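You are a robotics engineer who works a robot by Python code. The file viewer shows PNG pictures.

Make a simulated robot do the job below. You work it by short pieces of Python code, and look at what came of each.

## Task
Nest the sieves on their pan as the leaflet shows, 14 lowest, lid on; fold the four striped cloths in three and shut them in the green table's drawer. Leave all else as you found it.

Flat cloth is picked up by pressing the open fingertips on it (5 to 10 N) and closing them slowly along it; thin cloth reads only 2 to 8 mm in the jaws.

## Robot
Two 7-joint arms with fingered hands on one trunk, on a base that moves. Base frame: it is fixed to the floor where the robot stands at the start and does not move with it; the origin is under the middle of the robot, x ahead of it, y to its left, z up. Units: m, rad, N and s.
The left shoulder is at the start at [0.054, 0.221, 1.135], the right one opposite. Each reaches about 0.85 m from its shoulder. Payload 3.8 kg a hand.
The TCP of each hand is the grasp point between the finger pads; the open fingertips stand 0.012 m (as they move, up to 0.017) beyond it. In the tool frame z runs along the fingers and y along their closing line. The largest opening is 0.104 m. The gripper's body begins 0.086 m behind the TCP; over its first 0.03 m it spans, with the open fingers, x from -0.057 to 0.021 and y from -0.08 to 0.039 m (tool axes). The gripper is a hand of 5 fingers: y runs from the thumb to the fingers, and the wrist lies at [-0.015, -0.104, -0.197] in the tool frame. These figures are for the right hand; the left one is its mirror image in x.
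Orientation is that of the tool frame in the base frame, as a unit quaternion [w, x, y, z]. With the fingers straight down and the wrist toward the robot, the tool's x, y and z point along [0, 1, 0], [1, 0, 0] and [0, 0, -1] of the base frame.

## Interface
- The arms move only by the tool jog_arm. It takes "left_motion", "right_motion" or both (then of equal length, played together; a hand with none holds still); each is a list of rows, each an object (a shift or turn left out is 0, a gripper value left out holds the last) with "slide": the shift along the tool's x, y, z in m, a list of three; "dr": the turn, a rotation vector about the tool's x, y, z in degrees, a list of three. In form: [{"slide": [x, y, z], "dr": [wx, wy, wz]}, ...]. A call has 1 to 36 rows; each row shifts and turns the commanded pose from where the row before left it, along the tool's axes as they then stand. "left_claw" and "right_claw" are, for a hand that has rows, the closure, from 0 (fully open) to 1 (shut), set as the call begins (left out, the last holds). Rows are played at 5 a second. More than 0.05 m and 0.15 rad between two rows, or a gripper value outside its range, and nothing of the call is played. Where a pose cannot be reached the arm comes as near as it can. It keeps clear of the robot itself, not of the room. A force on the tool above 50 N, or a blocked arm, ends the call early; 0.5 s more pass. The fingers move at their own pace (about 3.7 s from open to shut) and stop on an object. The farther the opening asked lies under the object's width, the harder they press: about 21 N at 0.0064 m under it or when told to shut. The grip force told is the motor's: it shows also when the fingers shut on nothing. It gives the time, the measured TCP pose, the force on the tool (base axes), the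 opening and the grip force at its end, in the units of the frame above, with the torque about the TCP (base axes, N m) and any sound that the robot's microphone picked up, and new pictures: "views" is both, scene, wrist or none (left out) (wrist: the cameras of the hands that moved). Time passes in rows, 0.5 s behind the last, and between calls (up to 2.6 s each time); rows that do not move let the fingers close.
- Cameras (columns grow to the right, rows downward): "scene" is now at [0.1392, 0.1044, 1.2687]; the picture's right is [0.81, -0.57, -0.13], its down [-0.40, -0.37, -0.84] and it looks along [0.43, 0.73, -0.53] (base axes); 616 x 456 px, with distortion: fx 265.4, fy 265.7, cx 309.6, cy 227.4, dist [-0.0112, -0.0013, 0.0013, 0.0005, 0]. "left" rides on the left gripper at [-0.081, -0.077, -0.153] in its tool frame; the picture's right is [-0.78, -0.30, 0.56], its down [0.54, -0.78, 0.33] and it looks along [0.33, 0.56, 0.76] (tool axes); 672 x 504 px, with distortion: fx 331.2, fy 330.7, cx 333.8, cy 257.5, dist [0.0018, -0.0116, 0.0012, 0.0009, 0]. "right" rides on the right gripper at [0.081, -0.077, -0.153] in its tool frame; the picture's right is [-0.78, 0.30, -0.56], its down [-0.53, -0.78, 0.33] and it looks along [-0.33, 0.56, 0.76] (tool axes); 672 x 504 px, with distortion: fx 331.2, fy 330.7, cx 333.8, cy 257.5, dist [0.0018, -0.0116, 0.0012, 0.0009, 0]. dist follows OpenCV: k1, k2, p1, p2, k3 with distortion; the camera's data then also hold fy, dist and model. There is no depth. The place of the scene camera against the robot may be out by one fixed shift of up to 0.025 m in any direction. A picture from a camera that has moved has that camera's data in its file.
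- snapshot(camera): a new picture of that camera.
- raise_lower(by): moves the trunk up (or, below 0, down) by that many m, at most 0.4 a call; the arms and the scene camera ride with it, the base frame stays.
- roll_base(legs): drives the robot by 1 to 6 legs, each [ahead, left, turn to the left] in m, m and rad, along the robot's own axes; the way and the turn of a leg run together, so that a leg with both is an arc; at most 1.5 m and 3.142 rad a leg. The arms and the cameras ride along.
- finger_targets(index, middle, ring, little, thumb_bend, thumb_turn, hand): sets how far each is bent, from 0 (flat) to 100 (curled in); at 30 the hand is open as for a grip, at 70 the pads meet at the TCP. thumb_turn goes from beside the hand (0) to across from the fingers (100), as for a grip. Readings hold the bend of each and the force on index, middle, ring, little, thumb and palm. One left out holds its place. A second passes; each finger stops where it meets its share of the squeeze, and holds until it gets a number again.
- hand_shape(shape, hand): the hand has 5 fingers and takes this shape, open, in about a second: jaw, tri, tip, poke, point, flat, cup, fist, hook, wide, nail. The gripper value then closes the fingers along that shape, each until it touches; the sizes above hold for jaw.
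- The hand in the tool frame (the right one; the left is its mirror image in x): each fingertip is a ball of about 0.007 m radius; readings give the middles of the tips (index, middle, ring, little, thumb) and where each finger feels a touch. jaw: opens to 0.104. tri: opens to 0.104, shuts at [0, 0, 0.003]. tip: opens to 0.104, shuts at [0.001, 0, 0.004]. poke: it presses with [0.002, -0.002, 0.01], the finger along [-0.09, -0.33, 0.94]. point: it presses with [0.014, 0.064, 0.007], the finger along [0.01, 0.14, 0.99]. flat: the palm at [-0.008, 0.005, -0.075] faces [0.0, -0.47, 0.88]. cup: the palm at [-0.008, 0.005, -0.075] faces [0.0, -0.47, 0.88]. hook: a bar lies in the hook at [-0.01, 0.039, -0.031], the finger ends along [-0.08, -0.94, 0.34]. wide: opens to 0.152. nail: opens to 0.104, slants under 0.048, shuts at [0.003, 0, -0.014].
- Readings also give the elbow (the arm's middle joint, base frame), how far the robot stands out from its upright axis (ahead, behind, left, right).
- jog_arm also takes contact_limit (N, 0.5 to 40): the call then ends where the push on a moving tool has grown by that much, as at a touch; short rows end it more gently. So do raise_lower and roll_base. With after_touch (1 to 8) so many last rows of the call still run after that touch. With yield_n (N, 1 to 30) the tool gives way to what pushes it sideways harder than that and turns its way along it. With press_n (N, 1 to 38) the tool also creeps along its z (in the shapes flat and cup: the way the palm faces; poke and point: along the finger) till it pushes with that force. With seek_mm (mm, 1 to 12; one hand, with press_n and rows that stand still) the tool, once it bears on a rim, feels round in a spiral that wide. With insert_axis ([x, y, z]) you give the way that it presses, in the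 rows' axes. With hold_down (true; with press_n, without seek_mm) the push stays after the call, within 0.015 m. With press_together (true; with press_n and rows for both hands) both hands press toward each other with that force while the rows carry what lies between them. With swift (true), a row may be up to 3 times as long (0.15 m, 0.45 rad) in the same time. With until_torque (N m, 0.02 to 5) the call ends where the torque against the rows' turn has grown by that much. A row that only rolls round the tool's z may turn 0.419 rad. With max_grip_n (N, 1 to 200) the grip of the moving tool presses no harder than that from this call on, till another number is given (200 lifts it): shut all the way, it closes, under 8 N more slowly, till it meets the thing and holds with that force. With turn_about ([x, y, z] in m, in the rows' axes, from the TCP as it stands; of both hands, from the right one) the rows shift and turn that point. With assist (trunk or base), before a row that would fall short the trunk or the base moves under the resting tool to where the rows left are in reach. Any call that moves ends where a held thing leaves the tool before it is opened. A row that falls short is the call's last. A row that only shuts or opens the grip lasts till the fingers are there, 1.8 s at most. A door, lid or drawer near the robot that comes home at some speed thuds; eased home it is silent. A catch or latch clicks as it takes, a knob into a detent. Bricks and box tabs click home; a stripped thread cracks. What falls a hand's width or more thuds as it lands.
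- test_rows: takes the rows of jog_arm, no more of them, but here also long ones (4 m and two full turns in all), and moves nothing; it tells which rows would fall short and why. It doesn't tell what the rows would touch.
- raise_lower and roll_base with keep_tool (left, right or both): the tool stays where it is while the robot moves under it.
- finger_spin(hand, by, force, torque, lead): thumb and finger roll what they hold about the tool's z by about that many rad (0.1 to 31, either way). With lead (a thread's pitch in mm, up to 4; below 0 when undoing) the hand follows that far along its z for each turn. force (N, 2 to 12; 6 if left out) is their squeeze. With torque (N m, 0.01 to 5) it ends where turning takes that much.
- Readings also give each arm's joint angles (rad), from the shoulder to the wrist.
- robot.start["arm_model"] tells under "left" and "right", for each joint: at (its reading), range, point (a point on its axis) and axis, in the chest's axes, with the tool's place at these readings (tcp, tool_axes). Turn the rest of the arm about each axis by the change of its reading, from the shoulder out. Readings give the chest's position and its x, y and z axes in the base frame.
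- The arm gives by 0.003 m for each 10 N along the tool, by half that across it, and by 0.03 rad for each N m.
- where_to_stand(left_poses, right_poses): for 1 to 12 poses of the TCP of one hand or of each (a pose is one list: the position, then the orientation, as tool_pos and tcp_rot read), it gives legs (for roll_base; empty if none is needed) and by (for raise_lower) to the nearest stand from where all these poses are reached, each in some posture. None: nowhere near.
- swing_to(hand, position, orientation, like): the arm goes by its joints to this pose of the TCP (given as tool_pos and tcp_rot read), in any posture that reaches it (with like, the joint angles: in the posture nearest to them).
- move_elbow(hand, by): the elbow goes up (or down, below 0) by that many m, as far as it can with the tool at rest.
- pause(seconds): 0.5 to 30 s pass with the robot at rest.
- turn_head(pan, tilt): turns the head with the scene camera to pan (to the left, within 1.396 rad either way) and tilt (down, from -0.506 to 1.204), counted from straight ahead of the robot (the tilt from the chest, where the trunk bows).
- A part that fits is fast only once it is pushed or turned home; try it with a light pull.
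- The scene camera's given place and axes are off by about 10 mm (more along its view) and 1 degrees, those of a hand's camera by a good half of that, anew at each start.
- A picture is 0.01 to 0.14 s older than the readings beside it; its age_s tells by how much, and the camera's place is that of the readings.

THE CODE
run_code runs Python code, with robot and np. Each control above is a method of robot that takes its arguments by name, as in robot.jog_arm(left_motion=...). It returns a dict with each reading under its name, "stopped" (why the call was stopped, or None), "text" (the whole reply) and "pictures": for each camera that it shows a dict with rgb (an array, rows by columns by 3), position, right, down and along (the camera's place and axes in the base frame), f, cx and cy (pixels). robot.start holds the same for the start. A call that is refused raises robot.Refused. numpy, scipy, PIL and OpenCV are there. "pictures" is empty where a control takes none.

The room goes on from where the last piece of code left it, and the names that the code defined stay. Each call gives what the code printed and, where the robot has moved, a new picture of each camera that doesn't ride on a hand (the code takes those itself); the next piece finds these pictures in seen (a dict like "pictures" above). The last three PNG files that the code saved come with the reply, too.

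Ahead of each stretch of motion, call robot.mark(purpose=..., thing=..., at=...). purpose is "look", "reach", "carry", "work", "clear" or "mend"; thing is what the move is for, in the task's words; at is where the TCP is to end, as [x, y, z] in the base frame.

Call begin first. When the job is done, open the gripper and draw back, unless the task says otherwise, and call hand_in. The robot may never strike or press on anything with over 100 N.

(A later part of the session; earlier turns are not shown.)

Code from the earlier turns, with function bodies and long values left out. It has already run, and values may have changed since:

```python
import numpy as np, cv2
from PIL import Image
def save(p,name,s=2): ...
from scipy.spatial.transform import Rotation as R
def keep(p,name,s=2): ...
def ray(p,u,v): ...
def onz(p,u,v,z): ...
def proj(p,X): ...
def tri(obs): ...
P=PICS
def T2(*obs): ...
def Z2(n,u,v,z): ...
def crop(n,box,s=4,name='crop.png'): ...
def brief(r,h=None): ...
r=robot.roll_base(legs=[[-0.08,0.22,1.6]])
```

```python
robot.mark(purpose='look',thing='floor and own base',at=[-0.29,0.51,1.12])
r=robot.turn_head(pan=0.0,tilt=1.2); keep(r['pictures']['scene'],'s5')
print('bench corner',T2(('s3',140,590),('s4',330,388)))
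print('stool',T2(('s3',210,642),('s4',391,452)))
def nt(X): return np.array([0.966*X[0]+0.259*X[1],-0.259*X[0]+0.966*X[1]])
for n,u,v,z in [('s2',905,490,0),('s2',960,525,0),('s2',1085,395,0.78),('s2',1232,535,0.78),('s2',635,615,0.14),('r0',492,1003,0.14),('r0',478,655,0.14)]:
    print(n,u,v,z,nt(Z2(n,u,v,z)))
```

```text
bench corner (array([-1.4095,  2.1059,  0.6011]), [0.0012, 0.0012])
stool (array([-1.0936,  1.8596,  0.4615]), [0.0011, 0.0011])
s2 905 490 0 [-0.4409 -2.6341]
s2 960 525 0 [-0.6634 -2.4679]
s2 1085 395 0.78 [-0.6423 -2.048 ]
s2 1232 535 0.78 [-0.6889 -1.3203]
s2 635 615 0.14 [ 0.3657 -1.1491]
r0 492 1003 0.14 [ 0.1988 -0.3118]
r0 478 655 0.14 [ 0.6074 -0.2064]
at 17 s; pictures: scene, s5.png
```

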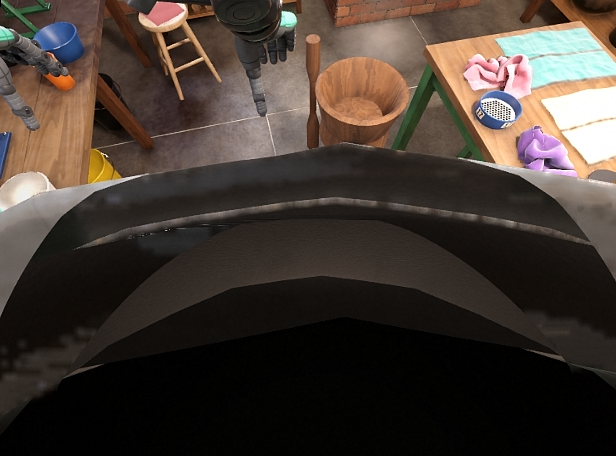

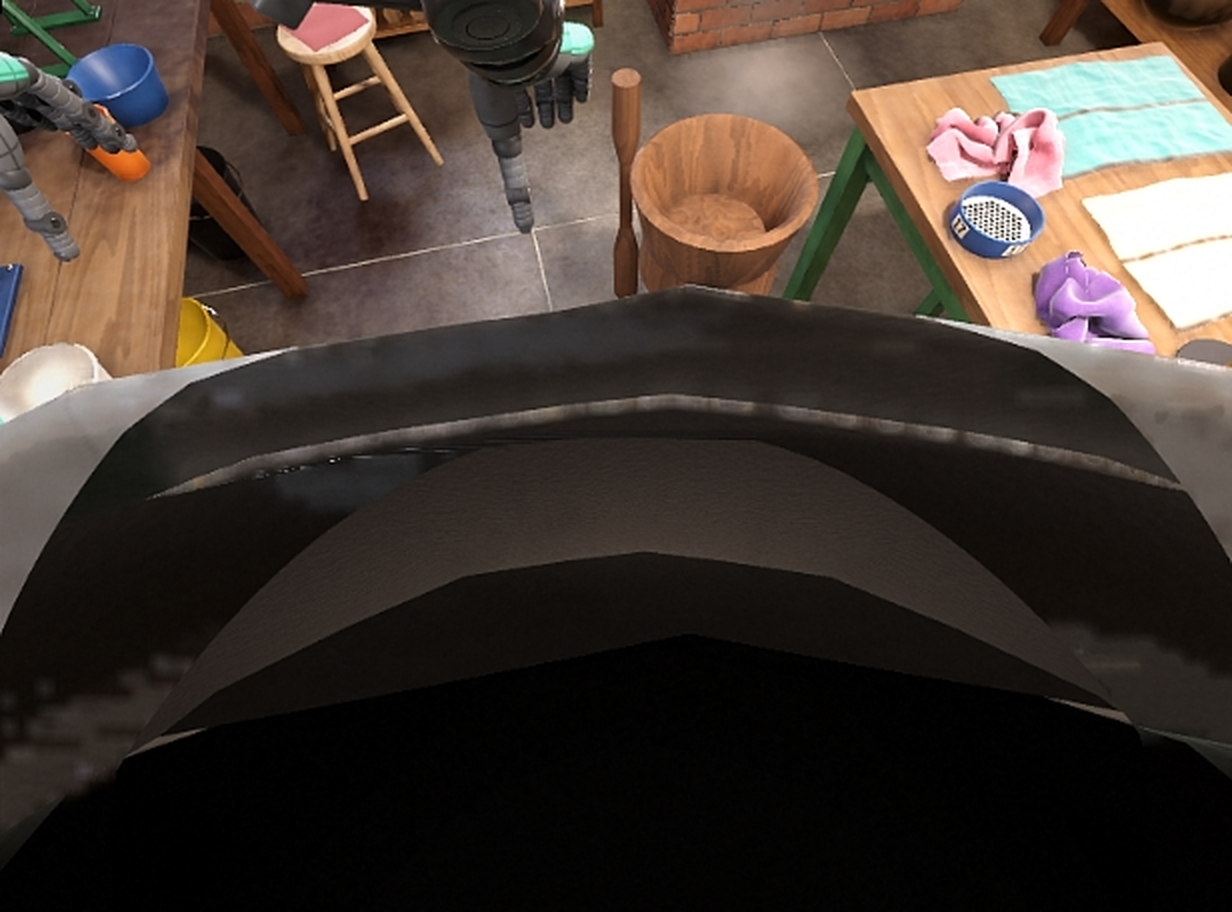

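```python
def snap(c,name,s=2):
    keep(robot.snapshot(camera=c)['pictures'][c],name,s); return P[name]
snap('left','l1');snap('right','r1')
```

```text
at 17 s; pictures: l1.png, r1.png
```

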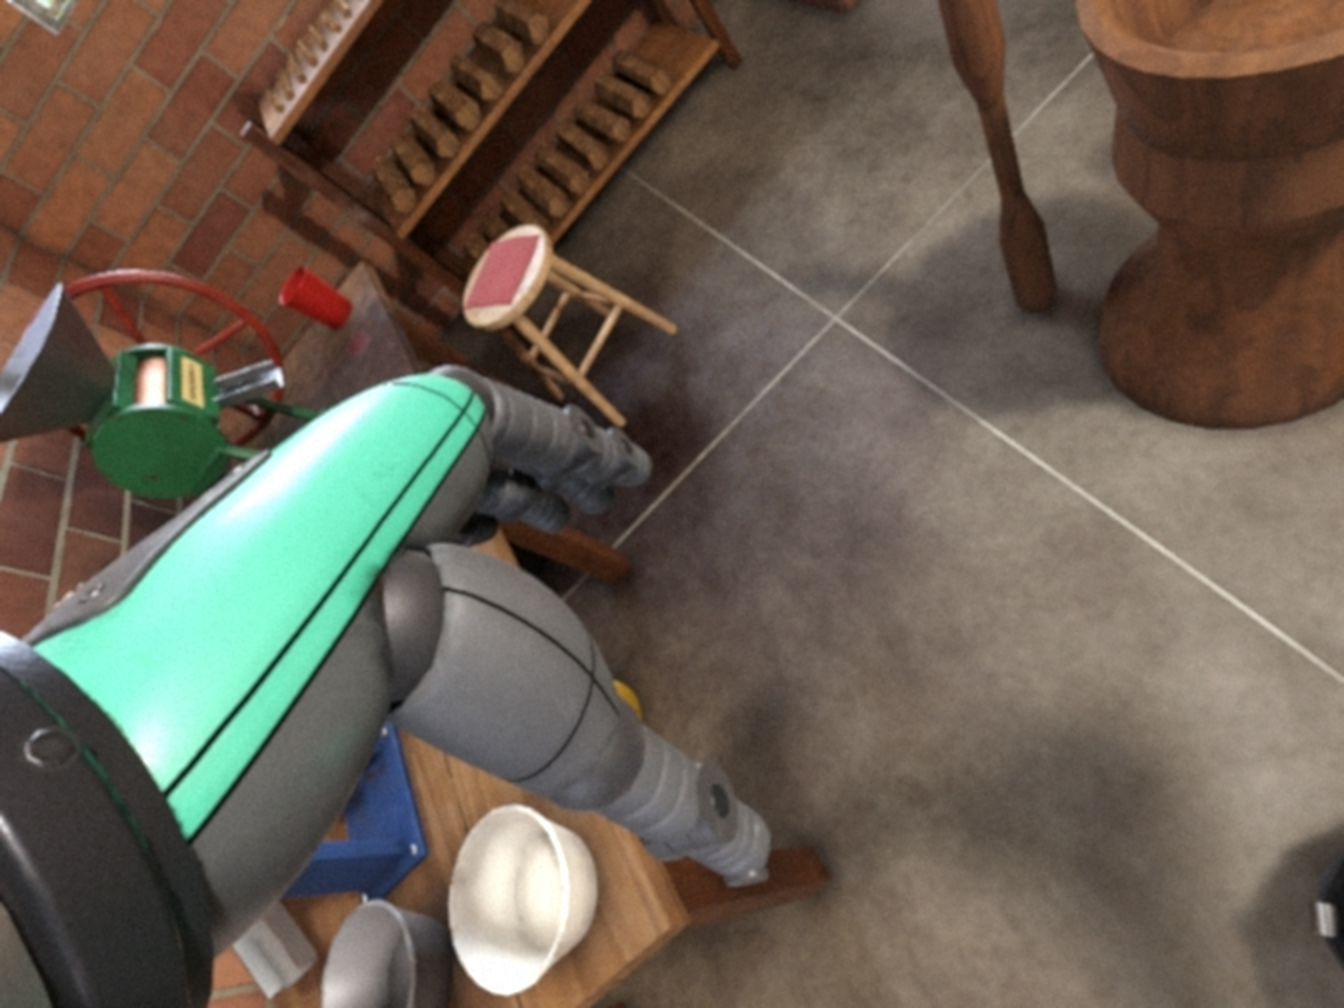

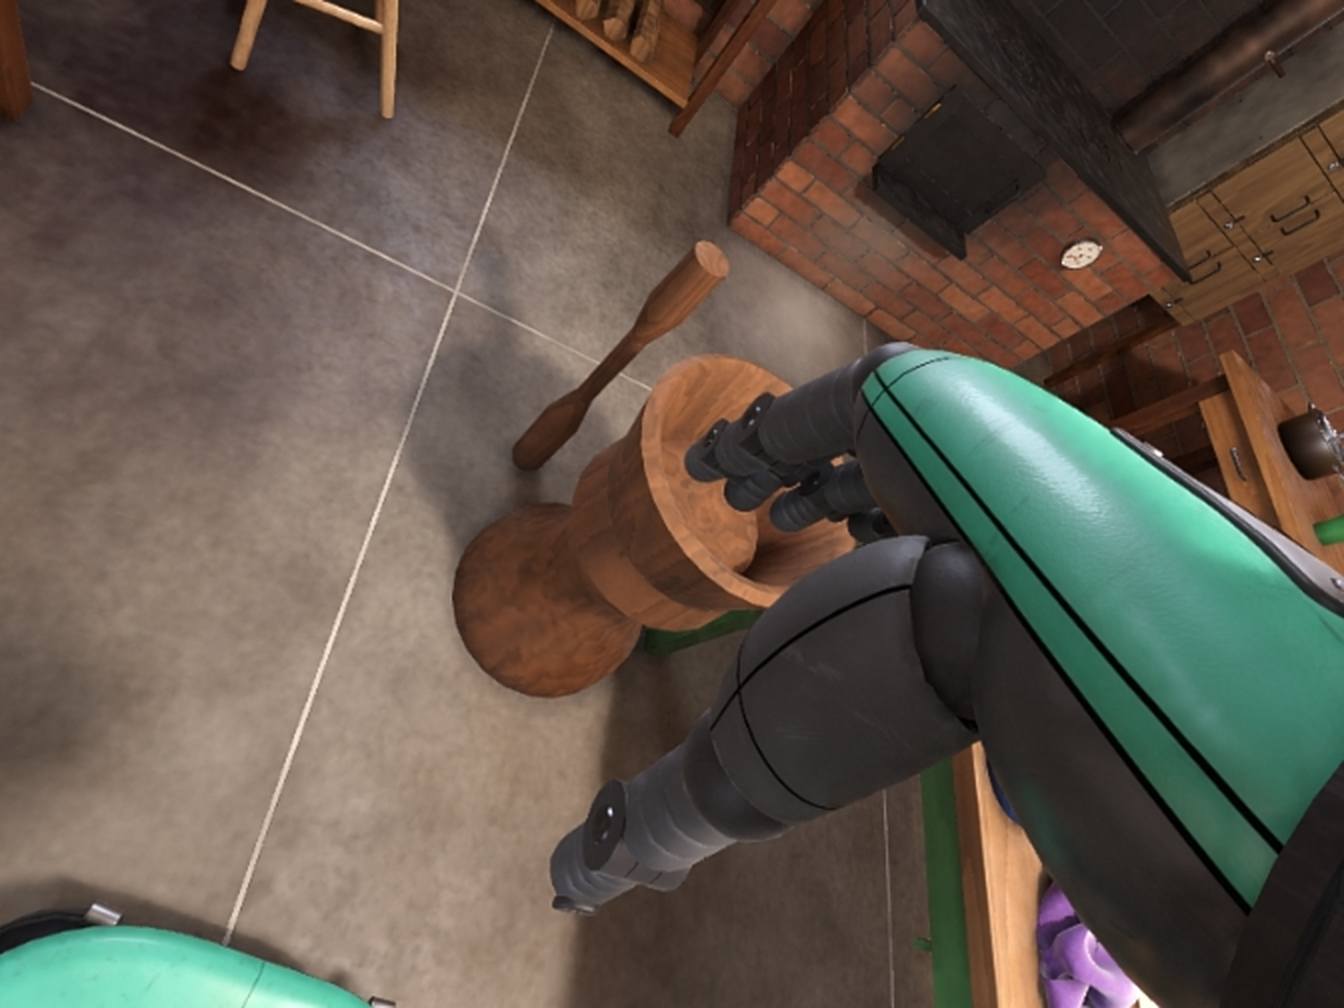

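```python
def show(name,res): print(name,res[0],'nt',nt(res[0]),res[1])
show('stool leg1',T2(('s4',383,578),('l1',621,422),('r1',238,67),('s5',364,197)))
show('stool leg2',T2(('l1',673,331),('r1',388,115),('s5',441,163)))
show('pestle foot',T2(('s4',626,678),('l1',1036,302),('r1',528,458)))
show('pestle top',T2(('s5',626,77),('r1',712,258)))
show('tile cross',T2(('s4',538,608),('l1',836,318),('r1',455,292),('s5',533,230)))
show('stove corner',T2(('s5',673,53),('r1',729,223),('s3',545,592)))
show('nub',T2(('s4',1035,803),('r1',920,944)))
for n,u,v,z in [('l1',1101,330,0),('l1',1130,395,0),('l1',1220,428,0),('r1',453,595,0),('r1',480,665,0),('r1',500,520,0),('l1',828,882,0),('l1',632,570,0),('l1',688,925,0.6),('l1',688,925,0.65),('l1',738,65,0)]:
    X=Z2(n,u,v,z);print(n,u,v,z,X,nt(X))
def torobot(X,pose): 
    c,s=np.cos(pose[2]),np.sin(pose[2]); d=np.array(X[:2])-pose[:2]; return np.array([c*d[0]+s*d[1],-s*d[0]+c*d[1]])
pose=np.array([-0.1971,0.0894,1.598])
X,e=T2(('l1',1327,920),('r1',105,913));print('bolt',X,e,torobot(X,pose))
for u,v in [(0,925),(60,907),(382,1002),(260,958),(150,925)]:
    print(u,v,[torobot(Z2('r1',u,v,z),pose) for z in (X[2],0.25)])
```

```text
stool leg1 [-1.2996  1.8777 -0.2124] nt [-0.7691  2.1505] [0.0094, 0.0172, 0.0188, 0.0083]
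stool leg2 [-1.0136  2.0775 -0.2139] nt [-0.4411  2.2694] [0.0187, 0.0239, 0.0075]
pestle foot [-0.2112  1.3226 -0.0852] nt [0.1385 1.3324] [0.0091, 0.0208, 0.0125]
pestle top [-0.2195  1.3247  0.6608] nt [0.1311 1.3365] [0.0106, 0.0106]
tile cross [-0.5687  1.6494 -0.1339] nt [-0.1222  1.7406] [0.0159, 0.0209, 0.0119, 0.0035]
stove corner [-0.0479  2.5396 -0.0159] nt [0.6115 2.4656] [0.0292, 0.0164, 0.0146]
nub [0.3401 0.5816 0.7137] nt [0.4791 0.4737] [0.0081, 0.0081]
l1 1101 330 0 [-0.1936  1.1128  0.    ] [0.1012 1.1251]
l1 1130 395 0 [-0.2311  0.9717  0.    ] [0.0285 0.9985]
l1 1220 428 0 [-0.1686  0.845   0.    ] [0.056 0.86 ]
r1 453 595 0 [-0.2008  0.9149  0.    ] [0.043  0.9358]
r1 480 665 0 [-0.0877  0.8222  0.    ] [0.1282 0.817 ]
r1 500 520 0 [-0.1977  1.1091  0.    ] [0.0962 1.1226]
l1 828 882 0 [-1.0867  0.4391  0.    ] [-0.936   0.7056]
l1 632 570 0 [-1.289   1.2096  0.    ] [-0.9318  1.5023]
l1 688 925 0.6 [-1.0022  0.4293  0.6   ] [-0.8569  0.6742]
l1 688 925 0.65 [-0.9696  0.4275  0.65  ] [-0.8259  0.6641]
l1 738 65 0 [-0.3995  2.6117  0.    ] [0.2905 2.6264]
bolt [-0.4044  0.1829 -0.464 ] [0.0498, 0.0498] [0.0991 0.2047]
0 925 [array([0.0802, 0.3186]), array([0.1907, 0.2552])]
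60 907 [array([0.1319, 0.2544]), array([0.2211, 0.2174])]
382 1002 [array([ 0.149 , -0.3715]), array([ 0.2312, -0.1512])]
260 958 [array([ 0.1554, -0.104 ]), array([0.235 , 0.0063])]
150 925 [array([0.1497, 0.106 ]), array([0.2316, 0.13  ])]
at 17 s; pictures: none, as the robot has not moved
```

```python
show('hopper corner',T2(('s4',147,290),('l1',62,284)))
show('chute',T2(('s4',213,405),('l1',282,375)))
show('red cup',T2(('s4',274,371),('l1',293,287)))
for n,u,v in [('l1',673,331),('r1',388,115),('s5',441,163),('l1',621,422),('r1',238,67),('l1',1036,305),('r1',528,462),('s4',626,680),('l1',836,318),('r1',455,292),('s4',538,608)]:
    print(n,u,v,nt(Z2(n,u,v,0)))
AM=robot.start['arm_model']
def fk_chest(h,q):
    m=AM[h]; Rr=np.eye(3); t=np.zeros(3); pts=[]
    for i in range(7):
        a=np.array(m['axis'][i]);a/=np.linalg.norm(a);p=np.array(m['point'][i])
        pts.append(Rr@p+t)
        Ri=R.from_rotvec(a*(q[i]-m['at'][i])).as_matrix()
        t=t+Rr@(p-Ri@p); Rr=Rr@Ri
    return Rr@np.array(m['tcp'])+t, Rr@np.array(m['tool_axes']).T, np.array(pts)
def fk(h,q,rd):
    C=np.array(rd['chest axes']).T; c=np.array(rd['chest position'])
    p,Rm,pts=fk_chest(h,q); return C@p+c, C@Rm, pts@C.T+c
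def q2R(q): return R.from_quat([q[1],q[2],q[3],q[0]]).as_matrix()
def R2q(M):
    q=R.from_matrix(M).as_quat(); return [float(q[3]),float(q[0]),float(q[1]),float(q[2])]
for h in ['left','right']:
    p,Rm,pts=fk(h,r[h+'_joint angles'],r); print(p,r[h+'_tool_pos'],np.abs(Rm-q2R(r[h+'_tcp_rot'])).max()); print(pts)
```

```text
hopper corner [-1.7087  1.7941  1.0765] nt [-1.186   2.1757] [0.0179, 0.0179]
chute [-1.9854  2.1666  0.4974] nt [-1.3567  2.6071] [0.0095, 0.0095]
red cup [-1.8258  2.3809  0.5636] nt [-1.1471  2.7729] [0.0108, 0.0108]
l1 673 331 [-0.4434  1.9951]
r1 388 115 [-0.418   2.0487]
s5 441 163 [-0.3973  1.9917]
l1 621 422 [-0.7219  1.8976]
r1 238 67 [-0.7082  1.9352]
l1 1036 305 [0.0844 1.2571]
r1 528 462 [0.1253 1.2822]
s4 626 680 [0.1236 1.2776]
l1 836 318 [-0.1577  1.6011]
r1 455 292 [-0.1387  1.6365]
s4 538 608 [-0.1161  1.6353]
[-0.6524  0.4784  1.1135] [-0.6522, 0.4786, 1.1129] 0.000610030207894123
[[-0.348   0.0991  1.344 ]
 [-0.4171  0.097   1.344 ]
 [-0.4846  0.0834  1.2899]
 [-0.6526  0.0783  1.1699]
 [-0.6733  0.1791  1.2063]
 [-0.6639  0.3754  1.3118]
 [-0.6651  0.408   1.2675]]
[-0.2932  0.5129  1.1202] [-0.2929, 0.5133, 1.12] 0.0005983755423210517
[[-0.0441  0.1083  1.344 ]
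 [ 0.0249  0.1104  1.344 ]
 [ 0.04    0.1951  1.3603]
 [ 0.0467  0.399   1.3926]
 [-0.0577  0.4219  1.371 ]
 [-0.2738  0.4087  1.3172]
 [-0.275   0.4419  1.2733]]
at 17 s; pictures: none, as the robot has not moved
```

```python
TH=0.262
def nt2pose(n,t,h): return np.array([np.cos(TH)*n-np.sin(TH)*t,np.sin(TH)*n+np.cos(TH)*t,h+TH])
def leg(a,b):
    d=torobot(b,a); th=(b[2]-a[2]+np.pi)%(2*np.pi)-np.pi
    if abs(th)<1e-4: return [float(d[0]),float(d[1]),0.]
    V=np.array([[np.sin(th),-(1-np.cos(th))],[1-np.cos(th),np.sin(th)]])/th
    v=np.linalg.solve(V,d); return [float(v[0]),float(v[1]),float(th)]
def drive(ways,**kw):
    global r
    a=np.array(r['robot x, y, heading']); L=[]
    for b in ways: L.append(leg(a,np.array(b))); a=np.array(b)
    print('legs',np.array(L))
    r=robot.roll_base(legs=L,**kw); brief(r); return r
robot.mark(purpose='reach',thing='front of the green table',at=[-0.9,1.45,1.12])
r=robot.turn_head(pan=-0.35,tilt=0.6)
drive([nt2pose(-0.40,0.45,np.pi/2),nt2pose(-0.40,1.0,np.pi/2)])
keep(r['pictures']['scene'],'s6'); snap('left','l2');snap('right','r2'); print(nt(r['robot x, y, heading']))
```

```text
legs [[0.2838 0.2683 0.2348]
 [0.55   0.     0.    ]]
{'stopped': None, 'time_s': 25.2, 'robot x, y, heading': [-0.6529, 0.8718, 1.843], 'head pan, tilt': [-0.351, 0.602]}
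left [-1.1856, 1.1362, 1.1128] [0.001, -0.137, 0.991, -0.005] F [-0.2, 0.2, 0.0] T [-0.02, -0.02, -0.01] gap 0.1037 ff 0.1 [0.0, 0.1, 0.0, 0.1, 0.0, 0.0]
right [-0.8446, 1.2559, 1.1195] [-0.004, -0.135, 0.991, -0.001] F [0.1, -0.4, -0.3] T [0.07, 0.02, 0.0] gap 0.1037 ff 0.0 [0.0, 0.0, 0.1, 0.1, 0.0, 0.1]
[-0.4049  1.0113]
at 25 s; pictures: scene, s6.png, l2.png, r2.png
```

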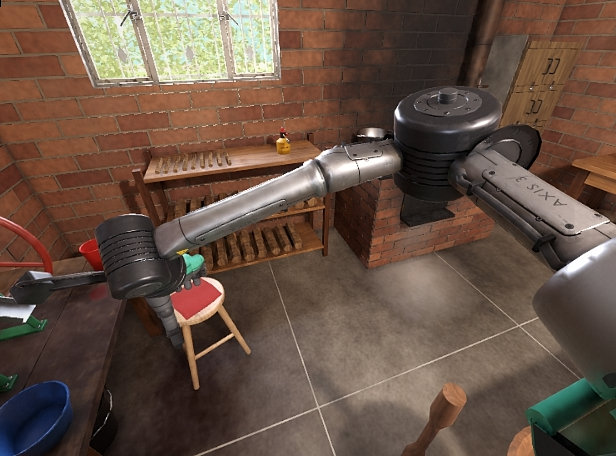

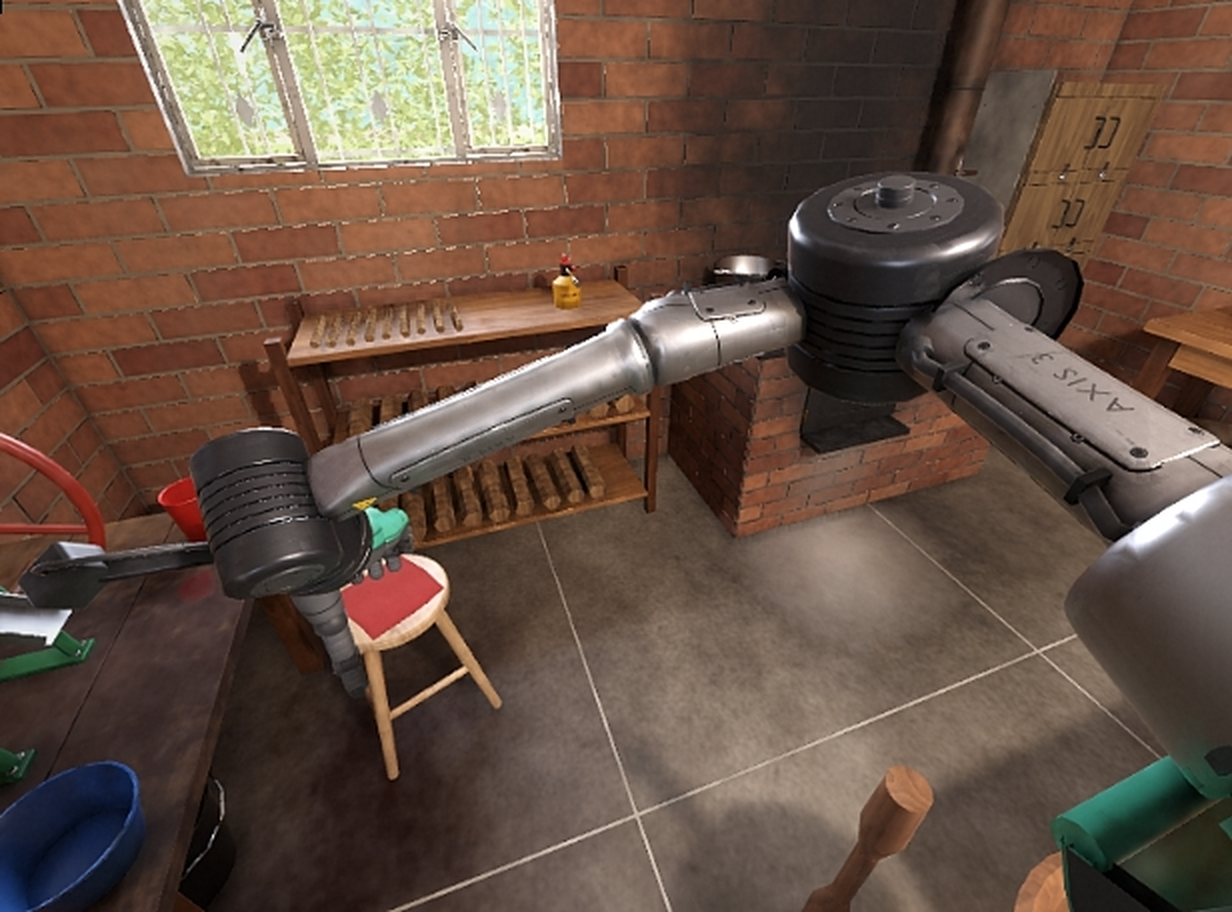

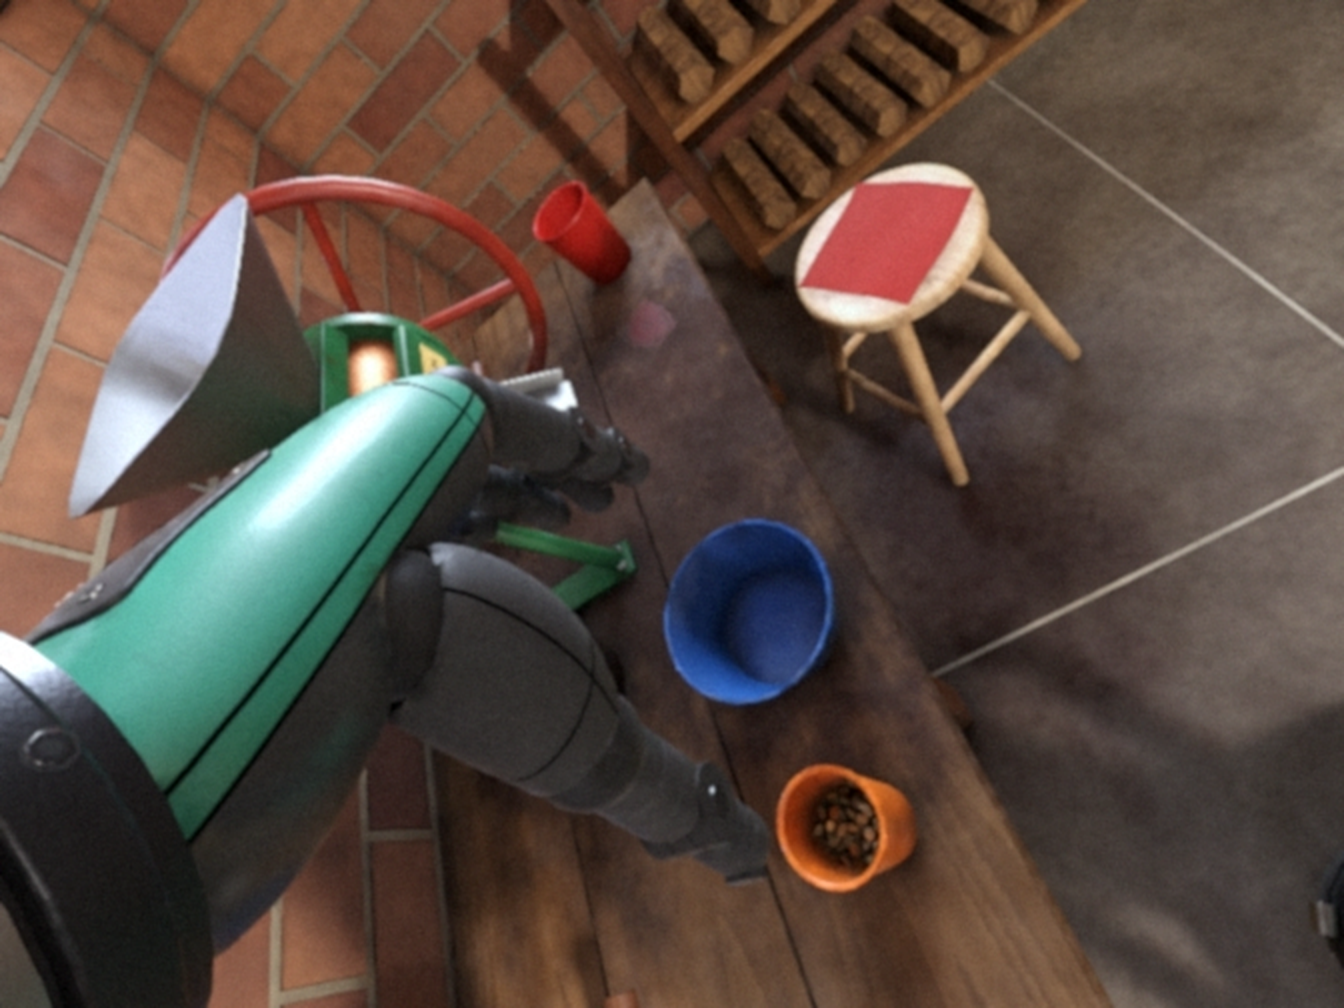

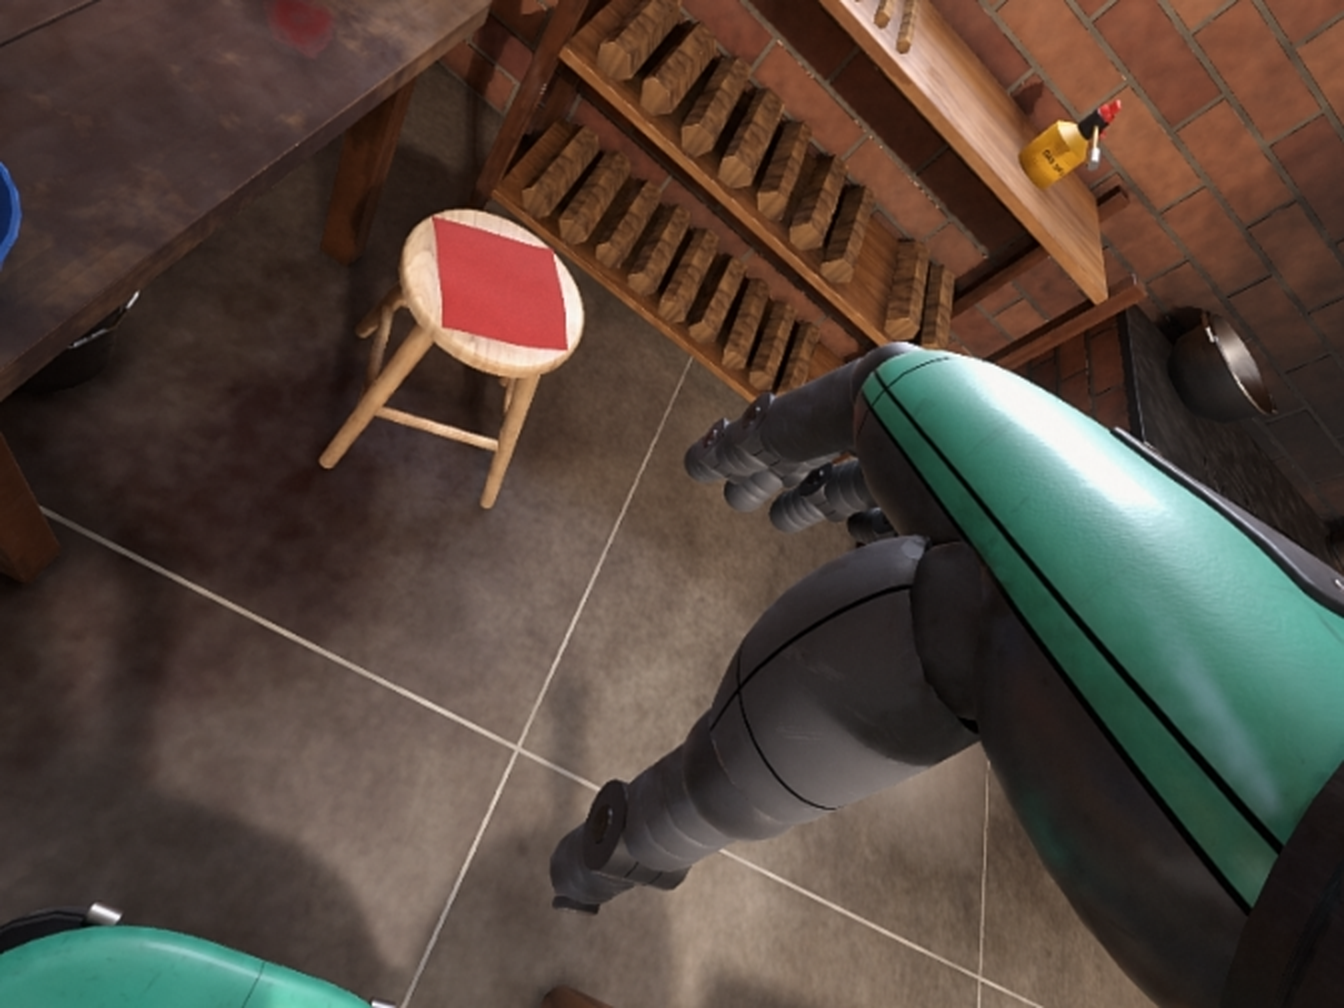

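```python
show('pestle top',T2(('s5',626,77),('r1',712,258),('s6',909,789)))
show('stool leg2',T2(('l1',673,331),('r1',388,115),('s5',441,163),('s6',498,706),('l2',1073,355),('r2',487,505)))
show('tile cross',T2(('s4',538,608),('l1',836,318),('r1',455,292),('s5',533,230),('s6',637,816),('r2',517,748)))
for n,u,v in [('s6',498,706),('l2',1073,355),('r2',487,505),('s6',637,816),('r2',517,748),('s6',738,536),('s6',650,512),('s6',985,478)]:
    print(n,u,v,nt(Z2(n,u,v,0)))
print(nt(Z2('s6',1143,330,0.74)))
```

```text
pestle top [-0.22    1.2927  0.6833] nt [0.1222 1.3057] [0.0119, 0.0106, 0.0042]
stool leg2 [-0.9382  1.875  -0.0388] nt [-0.4207  2.0543] [0.0246, 0.0263, 0.0175, 0.0149, 0.0198, 0.0038]
tile cross [-0.5517  1.5553 -0.0302] nt [-0.1301  1.6453] [0.0195, 0.0234, 0.015, 0.0106, 0.0074, 0.0094]
s6 498 706 [-0.4061  2.0377]
l2 1073 355 [-0.4412  2.0128]
r2 487 505 [-0.4232  2.0372]
s6 637 816 [-0.1288  1.6395]
r2 517 748 [-0.1427  1.6293]
s6 738 536 [0.6085 2.4282]
s6 650 512 [0.3326 2.6791]
s6 985 478 [1.8793 2.3853]
[2.1242 2.2411]
at 25 s; pictures: none, as the robot has not moved
```

```python
robot.mark(purpose='reach',thing='front of the green table',at=[0.8,1.85,1.12])
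drive([nt2pose(-0.40,1.21,np.pi/2),nt2pose(0.14,1.75,0),nt2pose(0.85,1.75,-0.35)])
r=robot.turn_head(pan=-0.6,tilt=0.6)
keep(r['pictures']['scene'],'s7'); snap('right','r3'); print(nt(r['robot x, y, heading']))
```

```text
legs [[ 0.1988 -0.0058 -0.0102]
 [ 0.8482 -0.     -1.5708]
 [ 0.7027  0.1242 -0.35  ]]
{'stopped': None, 'time_s': 39.9, 'robot x, y, heading': [0.372, 1.91, -0.09], 'head pan, tilt': [-0.351, 0.602]}
left [0.809, 2.3193, 1.1129] [-0.004, 0.736, 0.677, -0.003] F [0.4, 0.1, 0.1] T [-0.01, 0.06, -0.01] gap 0.1037 ff 0.1 [0.1, 0.0, 0.0, 0.0, 0.0, 0.0]
right [0.8013, 1.9584, 1.1198] [-0.002, 0.737, 0.676, 0.003] F [-0.2, -0.1, -0.2] T [0.01, -0.04, 0.01] gap 0.1037 ff 0.1 [0.1, 0.0, 0.0, 0.0, 0.0, 0.1]
  >> cut short: leg 2
[0.8541 1.7487]
at 41 s; pictures: scene, s7.png, r3.png
```

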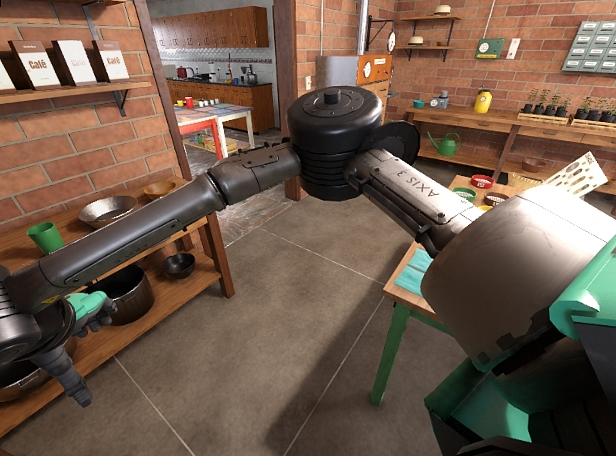

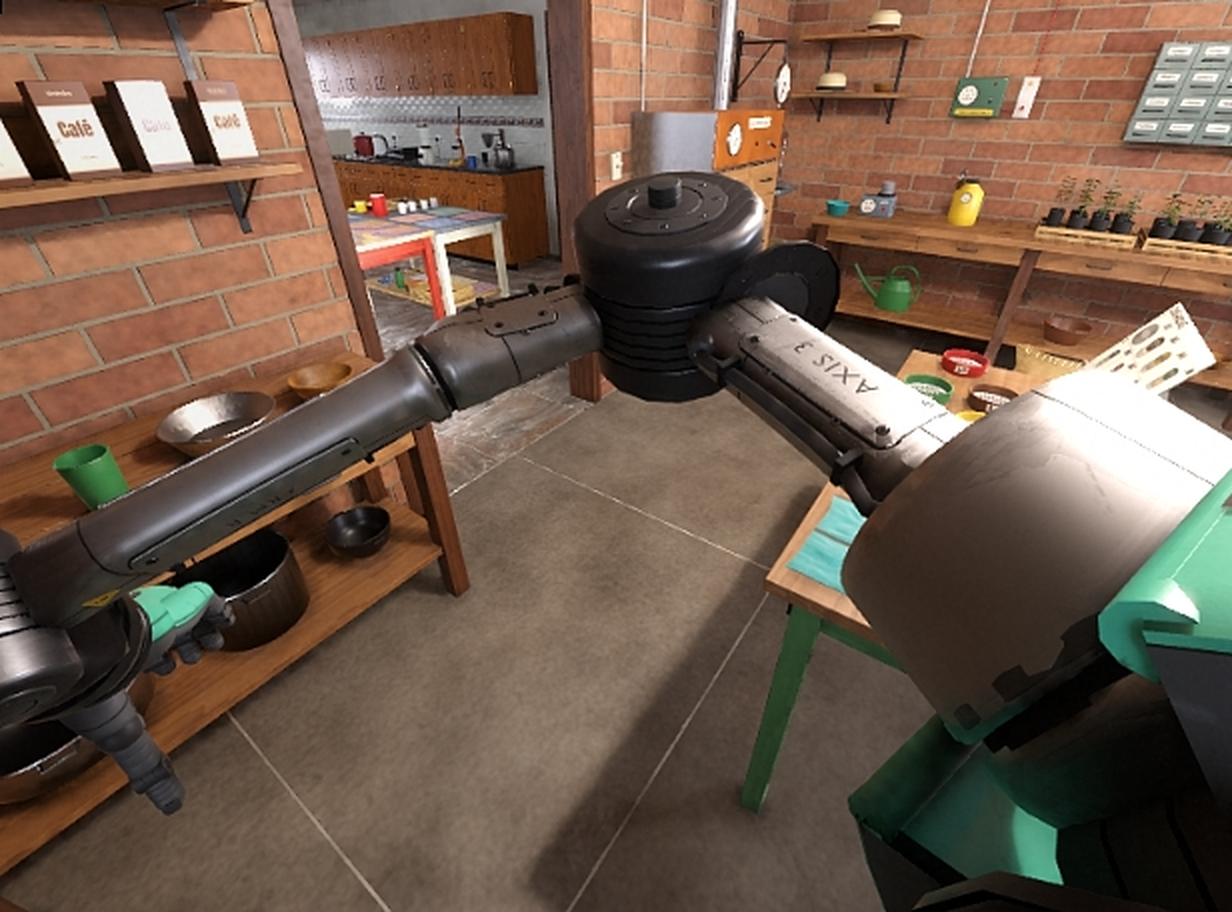

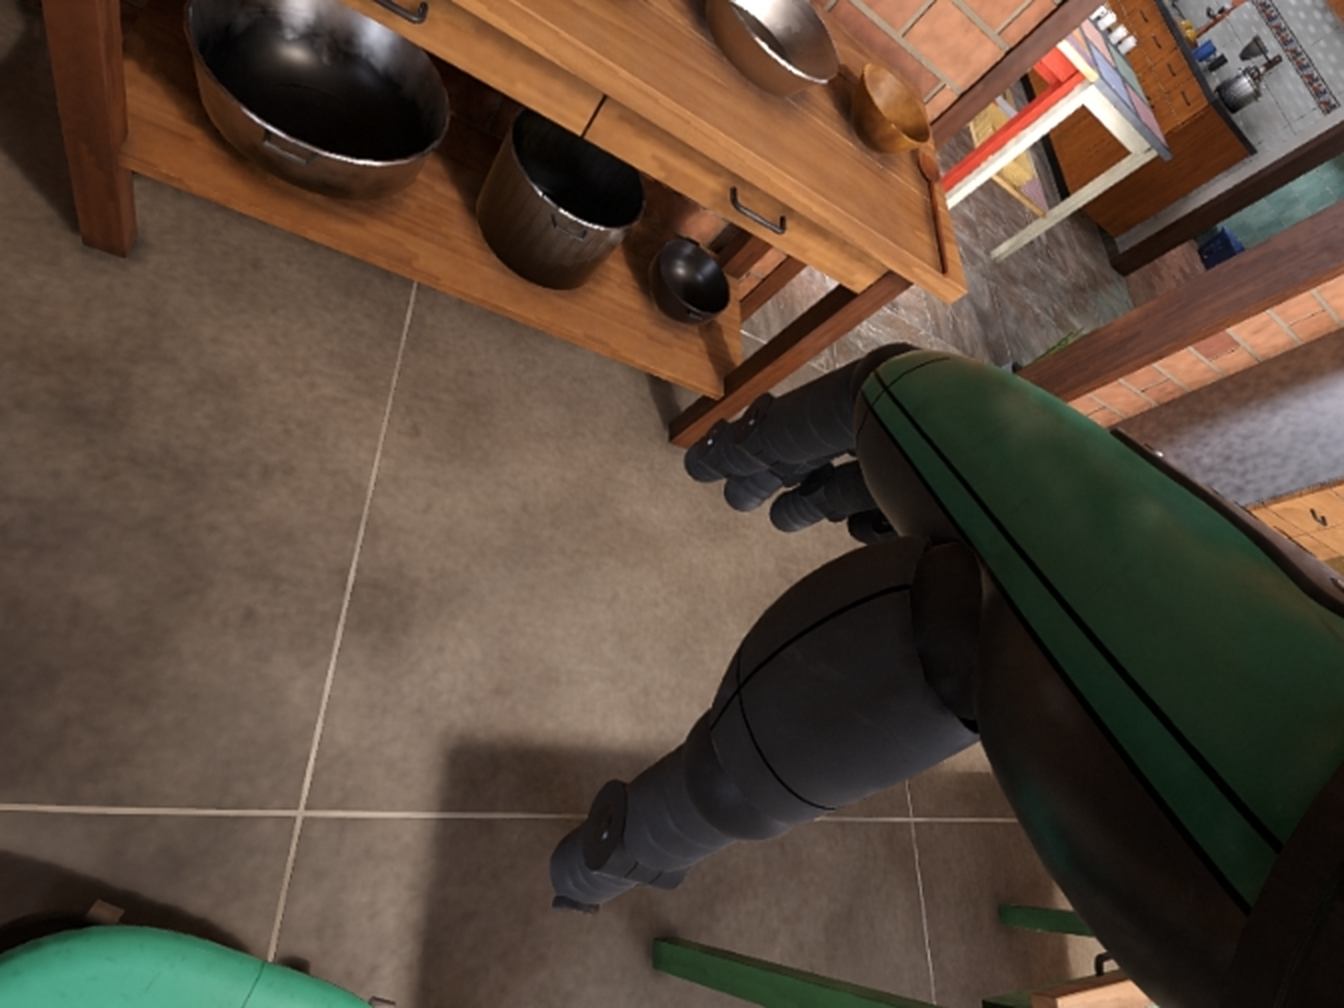

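```python
for n,u,v,z in [('s7',752,812,0),('s7',765,580,0.78),('s7',460,595,0),('r3',655,955,0)]:
    print(n,u,v,nt(Z2(n,u,v,z)))
show('table corner',T2(('s0',590,346),('s4',1060,476),('s5',1160,43),('s7',766,580)))
ql=r['left_joint angles']
p,Rm,pts=fk('right',ql,r); print(torobot(p,np.array(r['robot x, y, heading'])),p,Rm)
robot.mark(purpose='reach',thing='front of the green table',at=[float(x) for x in p])
try:
    r=robot.swing_to(hand='right',position=[float(x) for x in p],orientation=R2q(Rm),like=ql); brief(r); print(r['right_joint angles'])
except robot.Refused as e: print(e)
```

```text
s7 752 812 [0.9888 0.9895]
s7 765 580 [1.0855 0.9957]
s7 460 595 [2.1098 0.9543]
r3 655 955 [0.9863 0.968 ]
table corner [0.7811 1.2556 0.7921] nt [1.0798 1.0106] [0.006, 0.0084, 0.0086, 0.0034]
[ 0.4004 -0.4426] [0.7311 1.4332 1.1137] [[ 0.0899  0.9959 -0.0094]
 [ 0.996  -0.09    0.0007]
 [-0.0002 -0.0094 -1.    ]]
{'stopped': None, 'time_s': 46.0, 'robot x, y, heading': [0.3721, 1.91, -0.09], 'head pan, tilt': [-0.6, 0.602]}
left [0.8082, 2.3191, 1.1134] [-0.004, 0.736, 0.677, -0.003] F [0.2, 0.2, 0.3] T [-0.02, 0.05, -0.01] gap 0.1037 ff 0.1 [0.0, 0.0, 0.1, 0.0, 0.0, 0.1]
right [0.7312, 1.4331, 1.113] [-0.002, 0.738, 0.675, -0.004] F [-0.3, 0.2, -0.3] T [-0.01, -0.07, 0.0] gap 0.1037 ff 0.0 [0.1, 0.0, 0.0, 0.0, 0.1, 0.0]
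[-0.199, 0.88, 0.541, 2.051, 0.979, -1.435, 0.066]
at 46 s; pictures: scene
```

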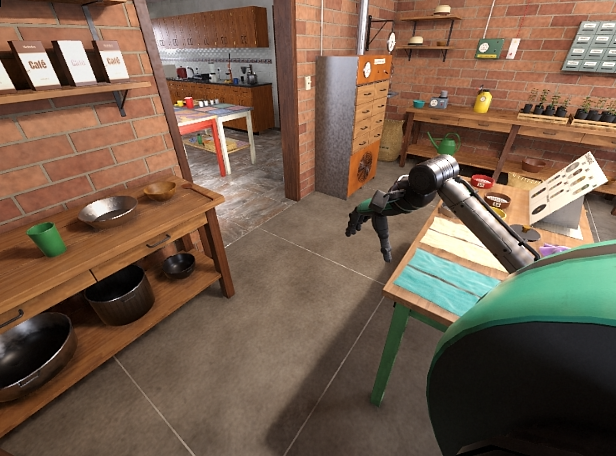

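```python
robot.mark(purpose='reach',thing='front of the green table',at=[1.05,0.73,1.11])
r=robot.turn_head(pan=0,tilt=0.65)
drive([nt2pose(1.57,1.10,-1.3),nt2pose(1.60,0.70,-2.2),nt2pose(1.62,0.42,-np.pi)])
keep(r['pictures']['scene'],'s8'); snap('left','l4');snap('right','r4'); print(nt(r['robot x, y, heading']))
```

```text
legs [[ 0.999   0.0901 -0.948 ]
 [ 0.4017  0.1043 -0.9   ]
 [ 0.1133  0.2684 -0.9416]]
{'stopped': None, 'time_s': 60.9, 'robot x, y, heading': [1.4463, 0.8249, -2.868], 'head pan, tilt': [0.002, 0.649]}
left [1.1796, 0.2907, 1.1126] [-0.005, 0.798, -0.603, 0.002] F [-0.3, -0.4, 0.0] T [0.05, -0.05, -0.02] gap 0.1037 ff 0.1 [0.0, 0.1, 0.0, 0.0, 0.0, 0.1]
right [0.9393, 1.1471, 1.1137] [-0.005, 0.796, -0.605, 0.002] F [0.1, 0.1, -0.2] T [-0.02, 0.05, 0.0] gap 0.1037 ff 0.1 [0.0, 0.0, 0.0, 0.0, 0.0, 0.0]
  >> cut short: leg 1
[1.6108 0.4223]
at 61 s; pictures: scene, s8.png, l4.png, r4.png
```

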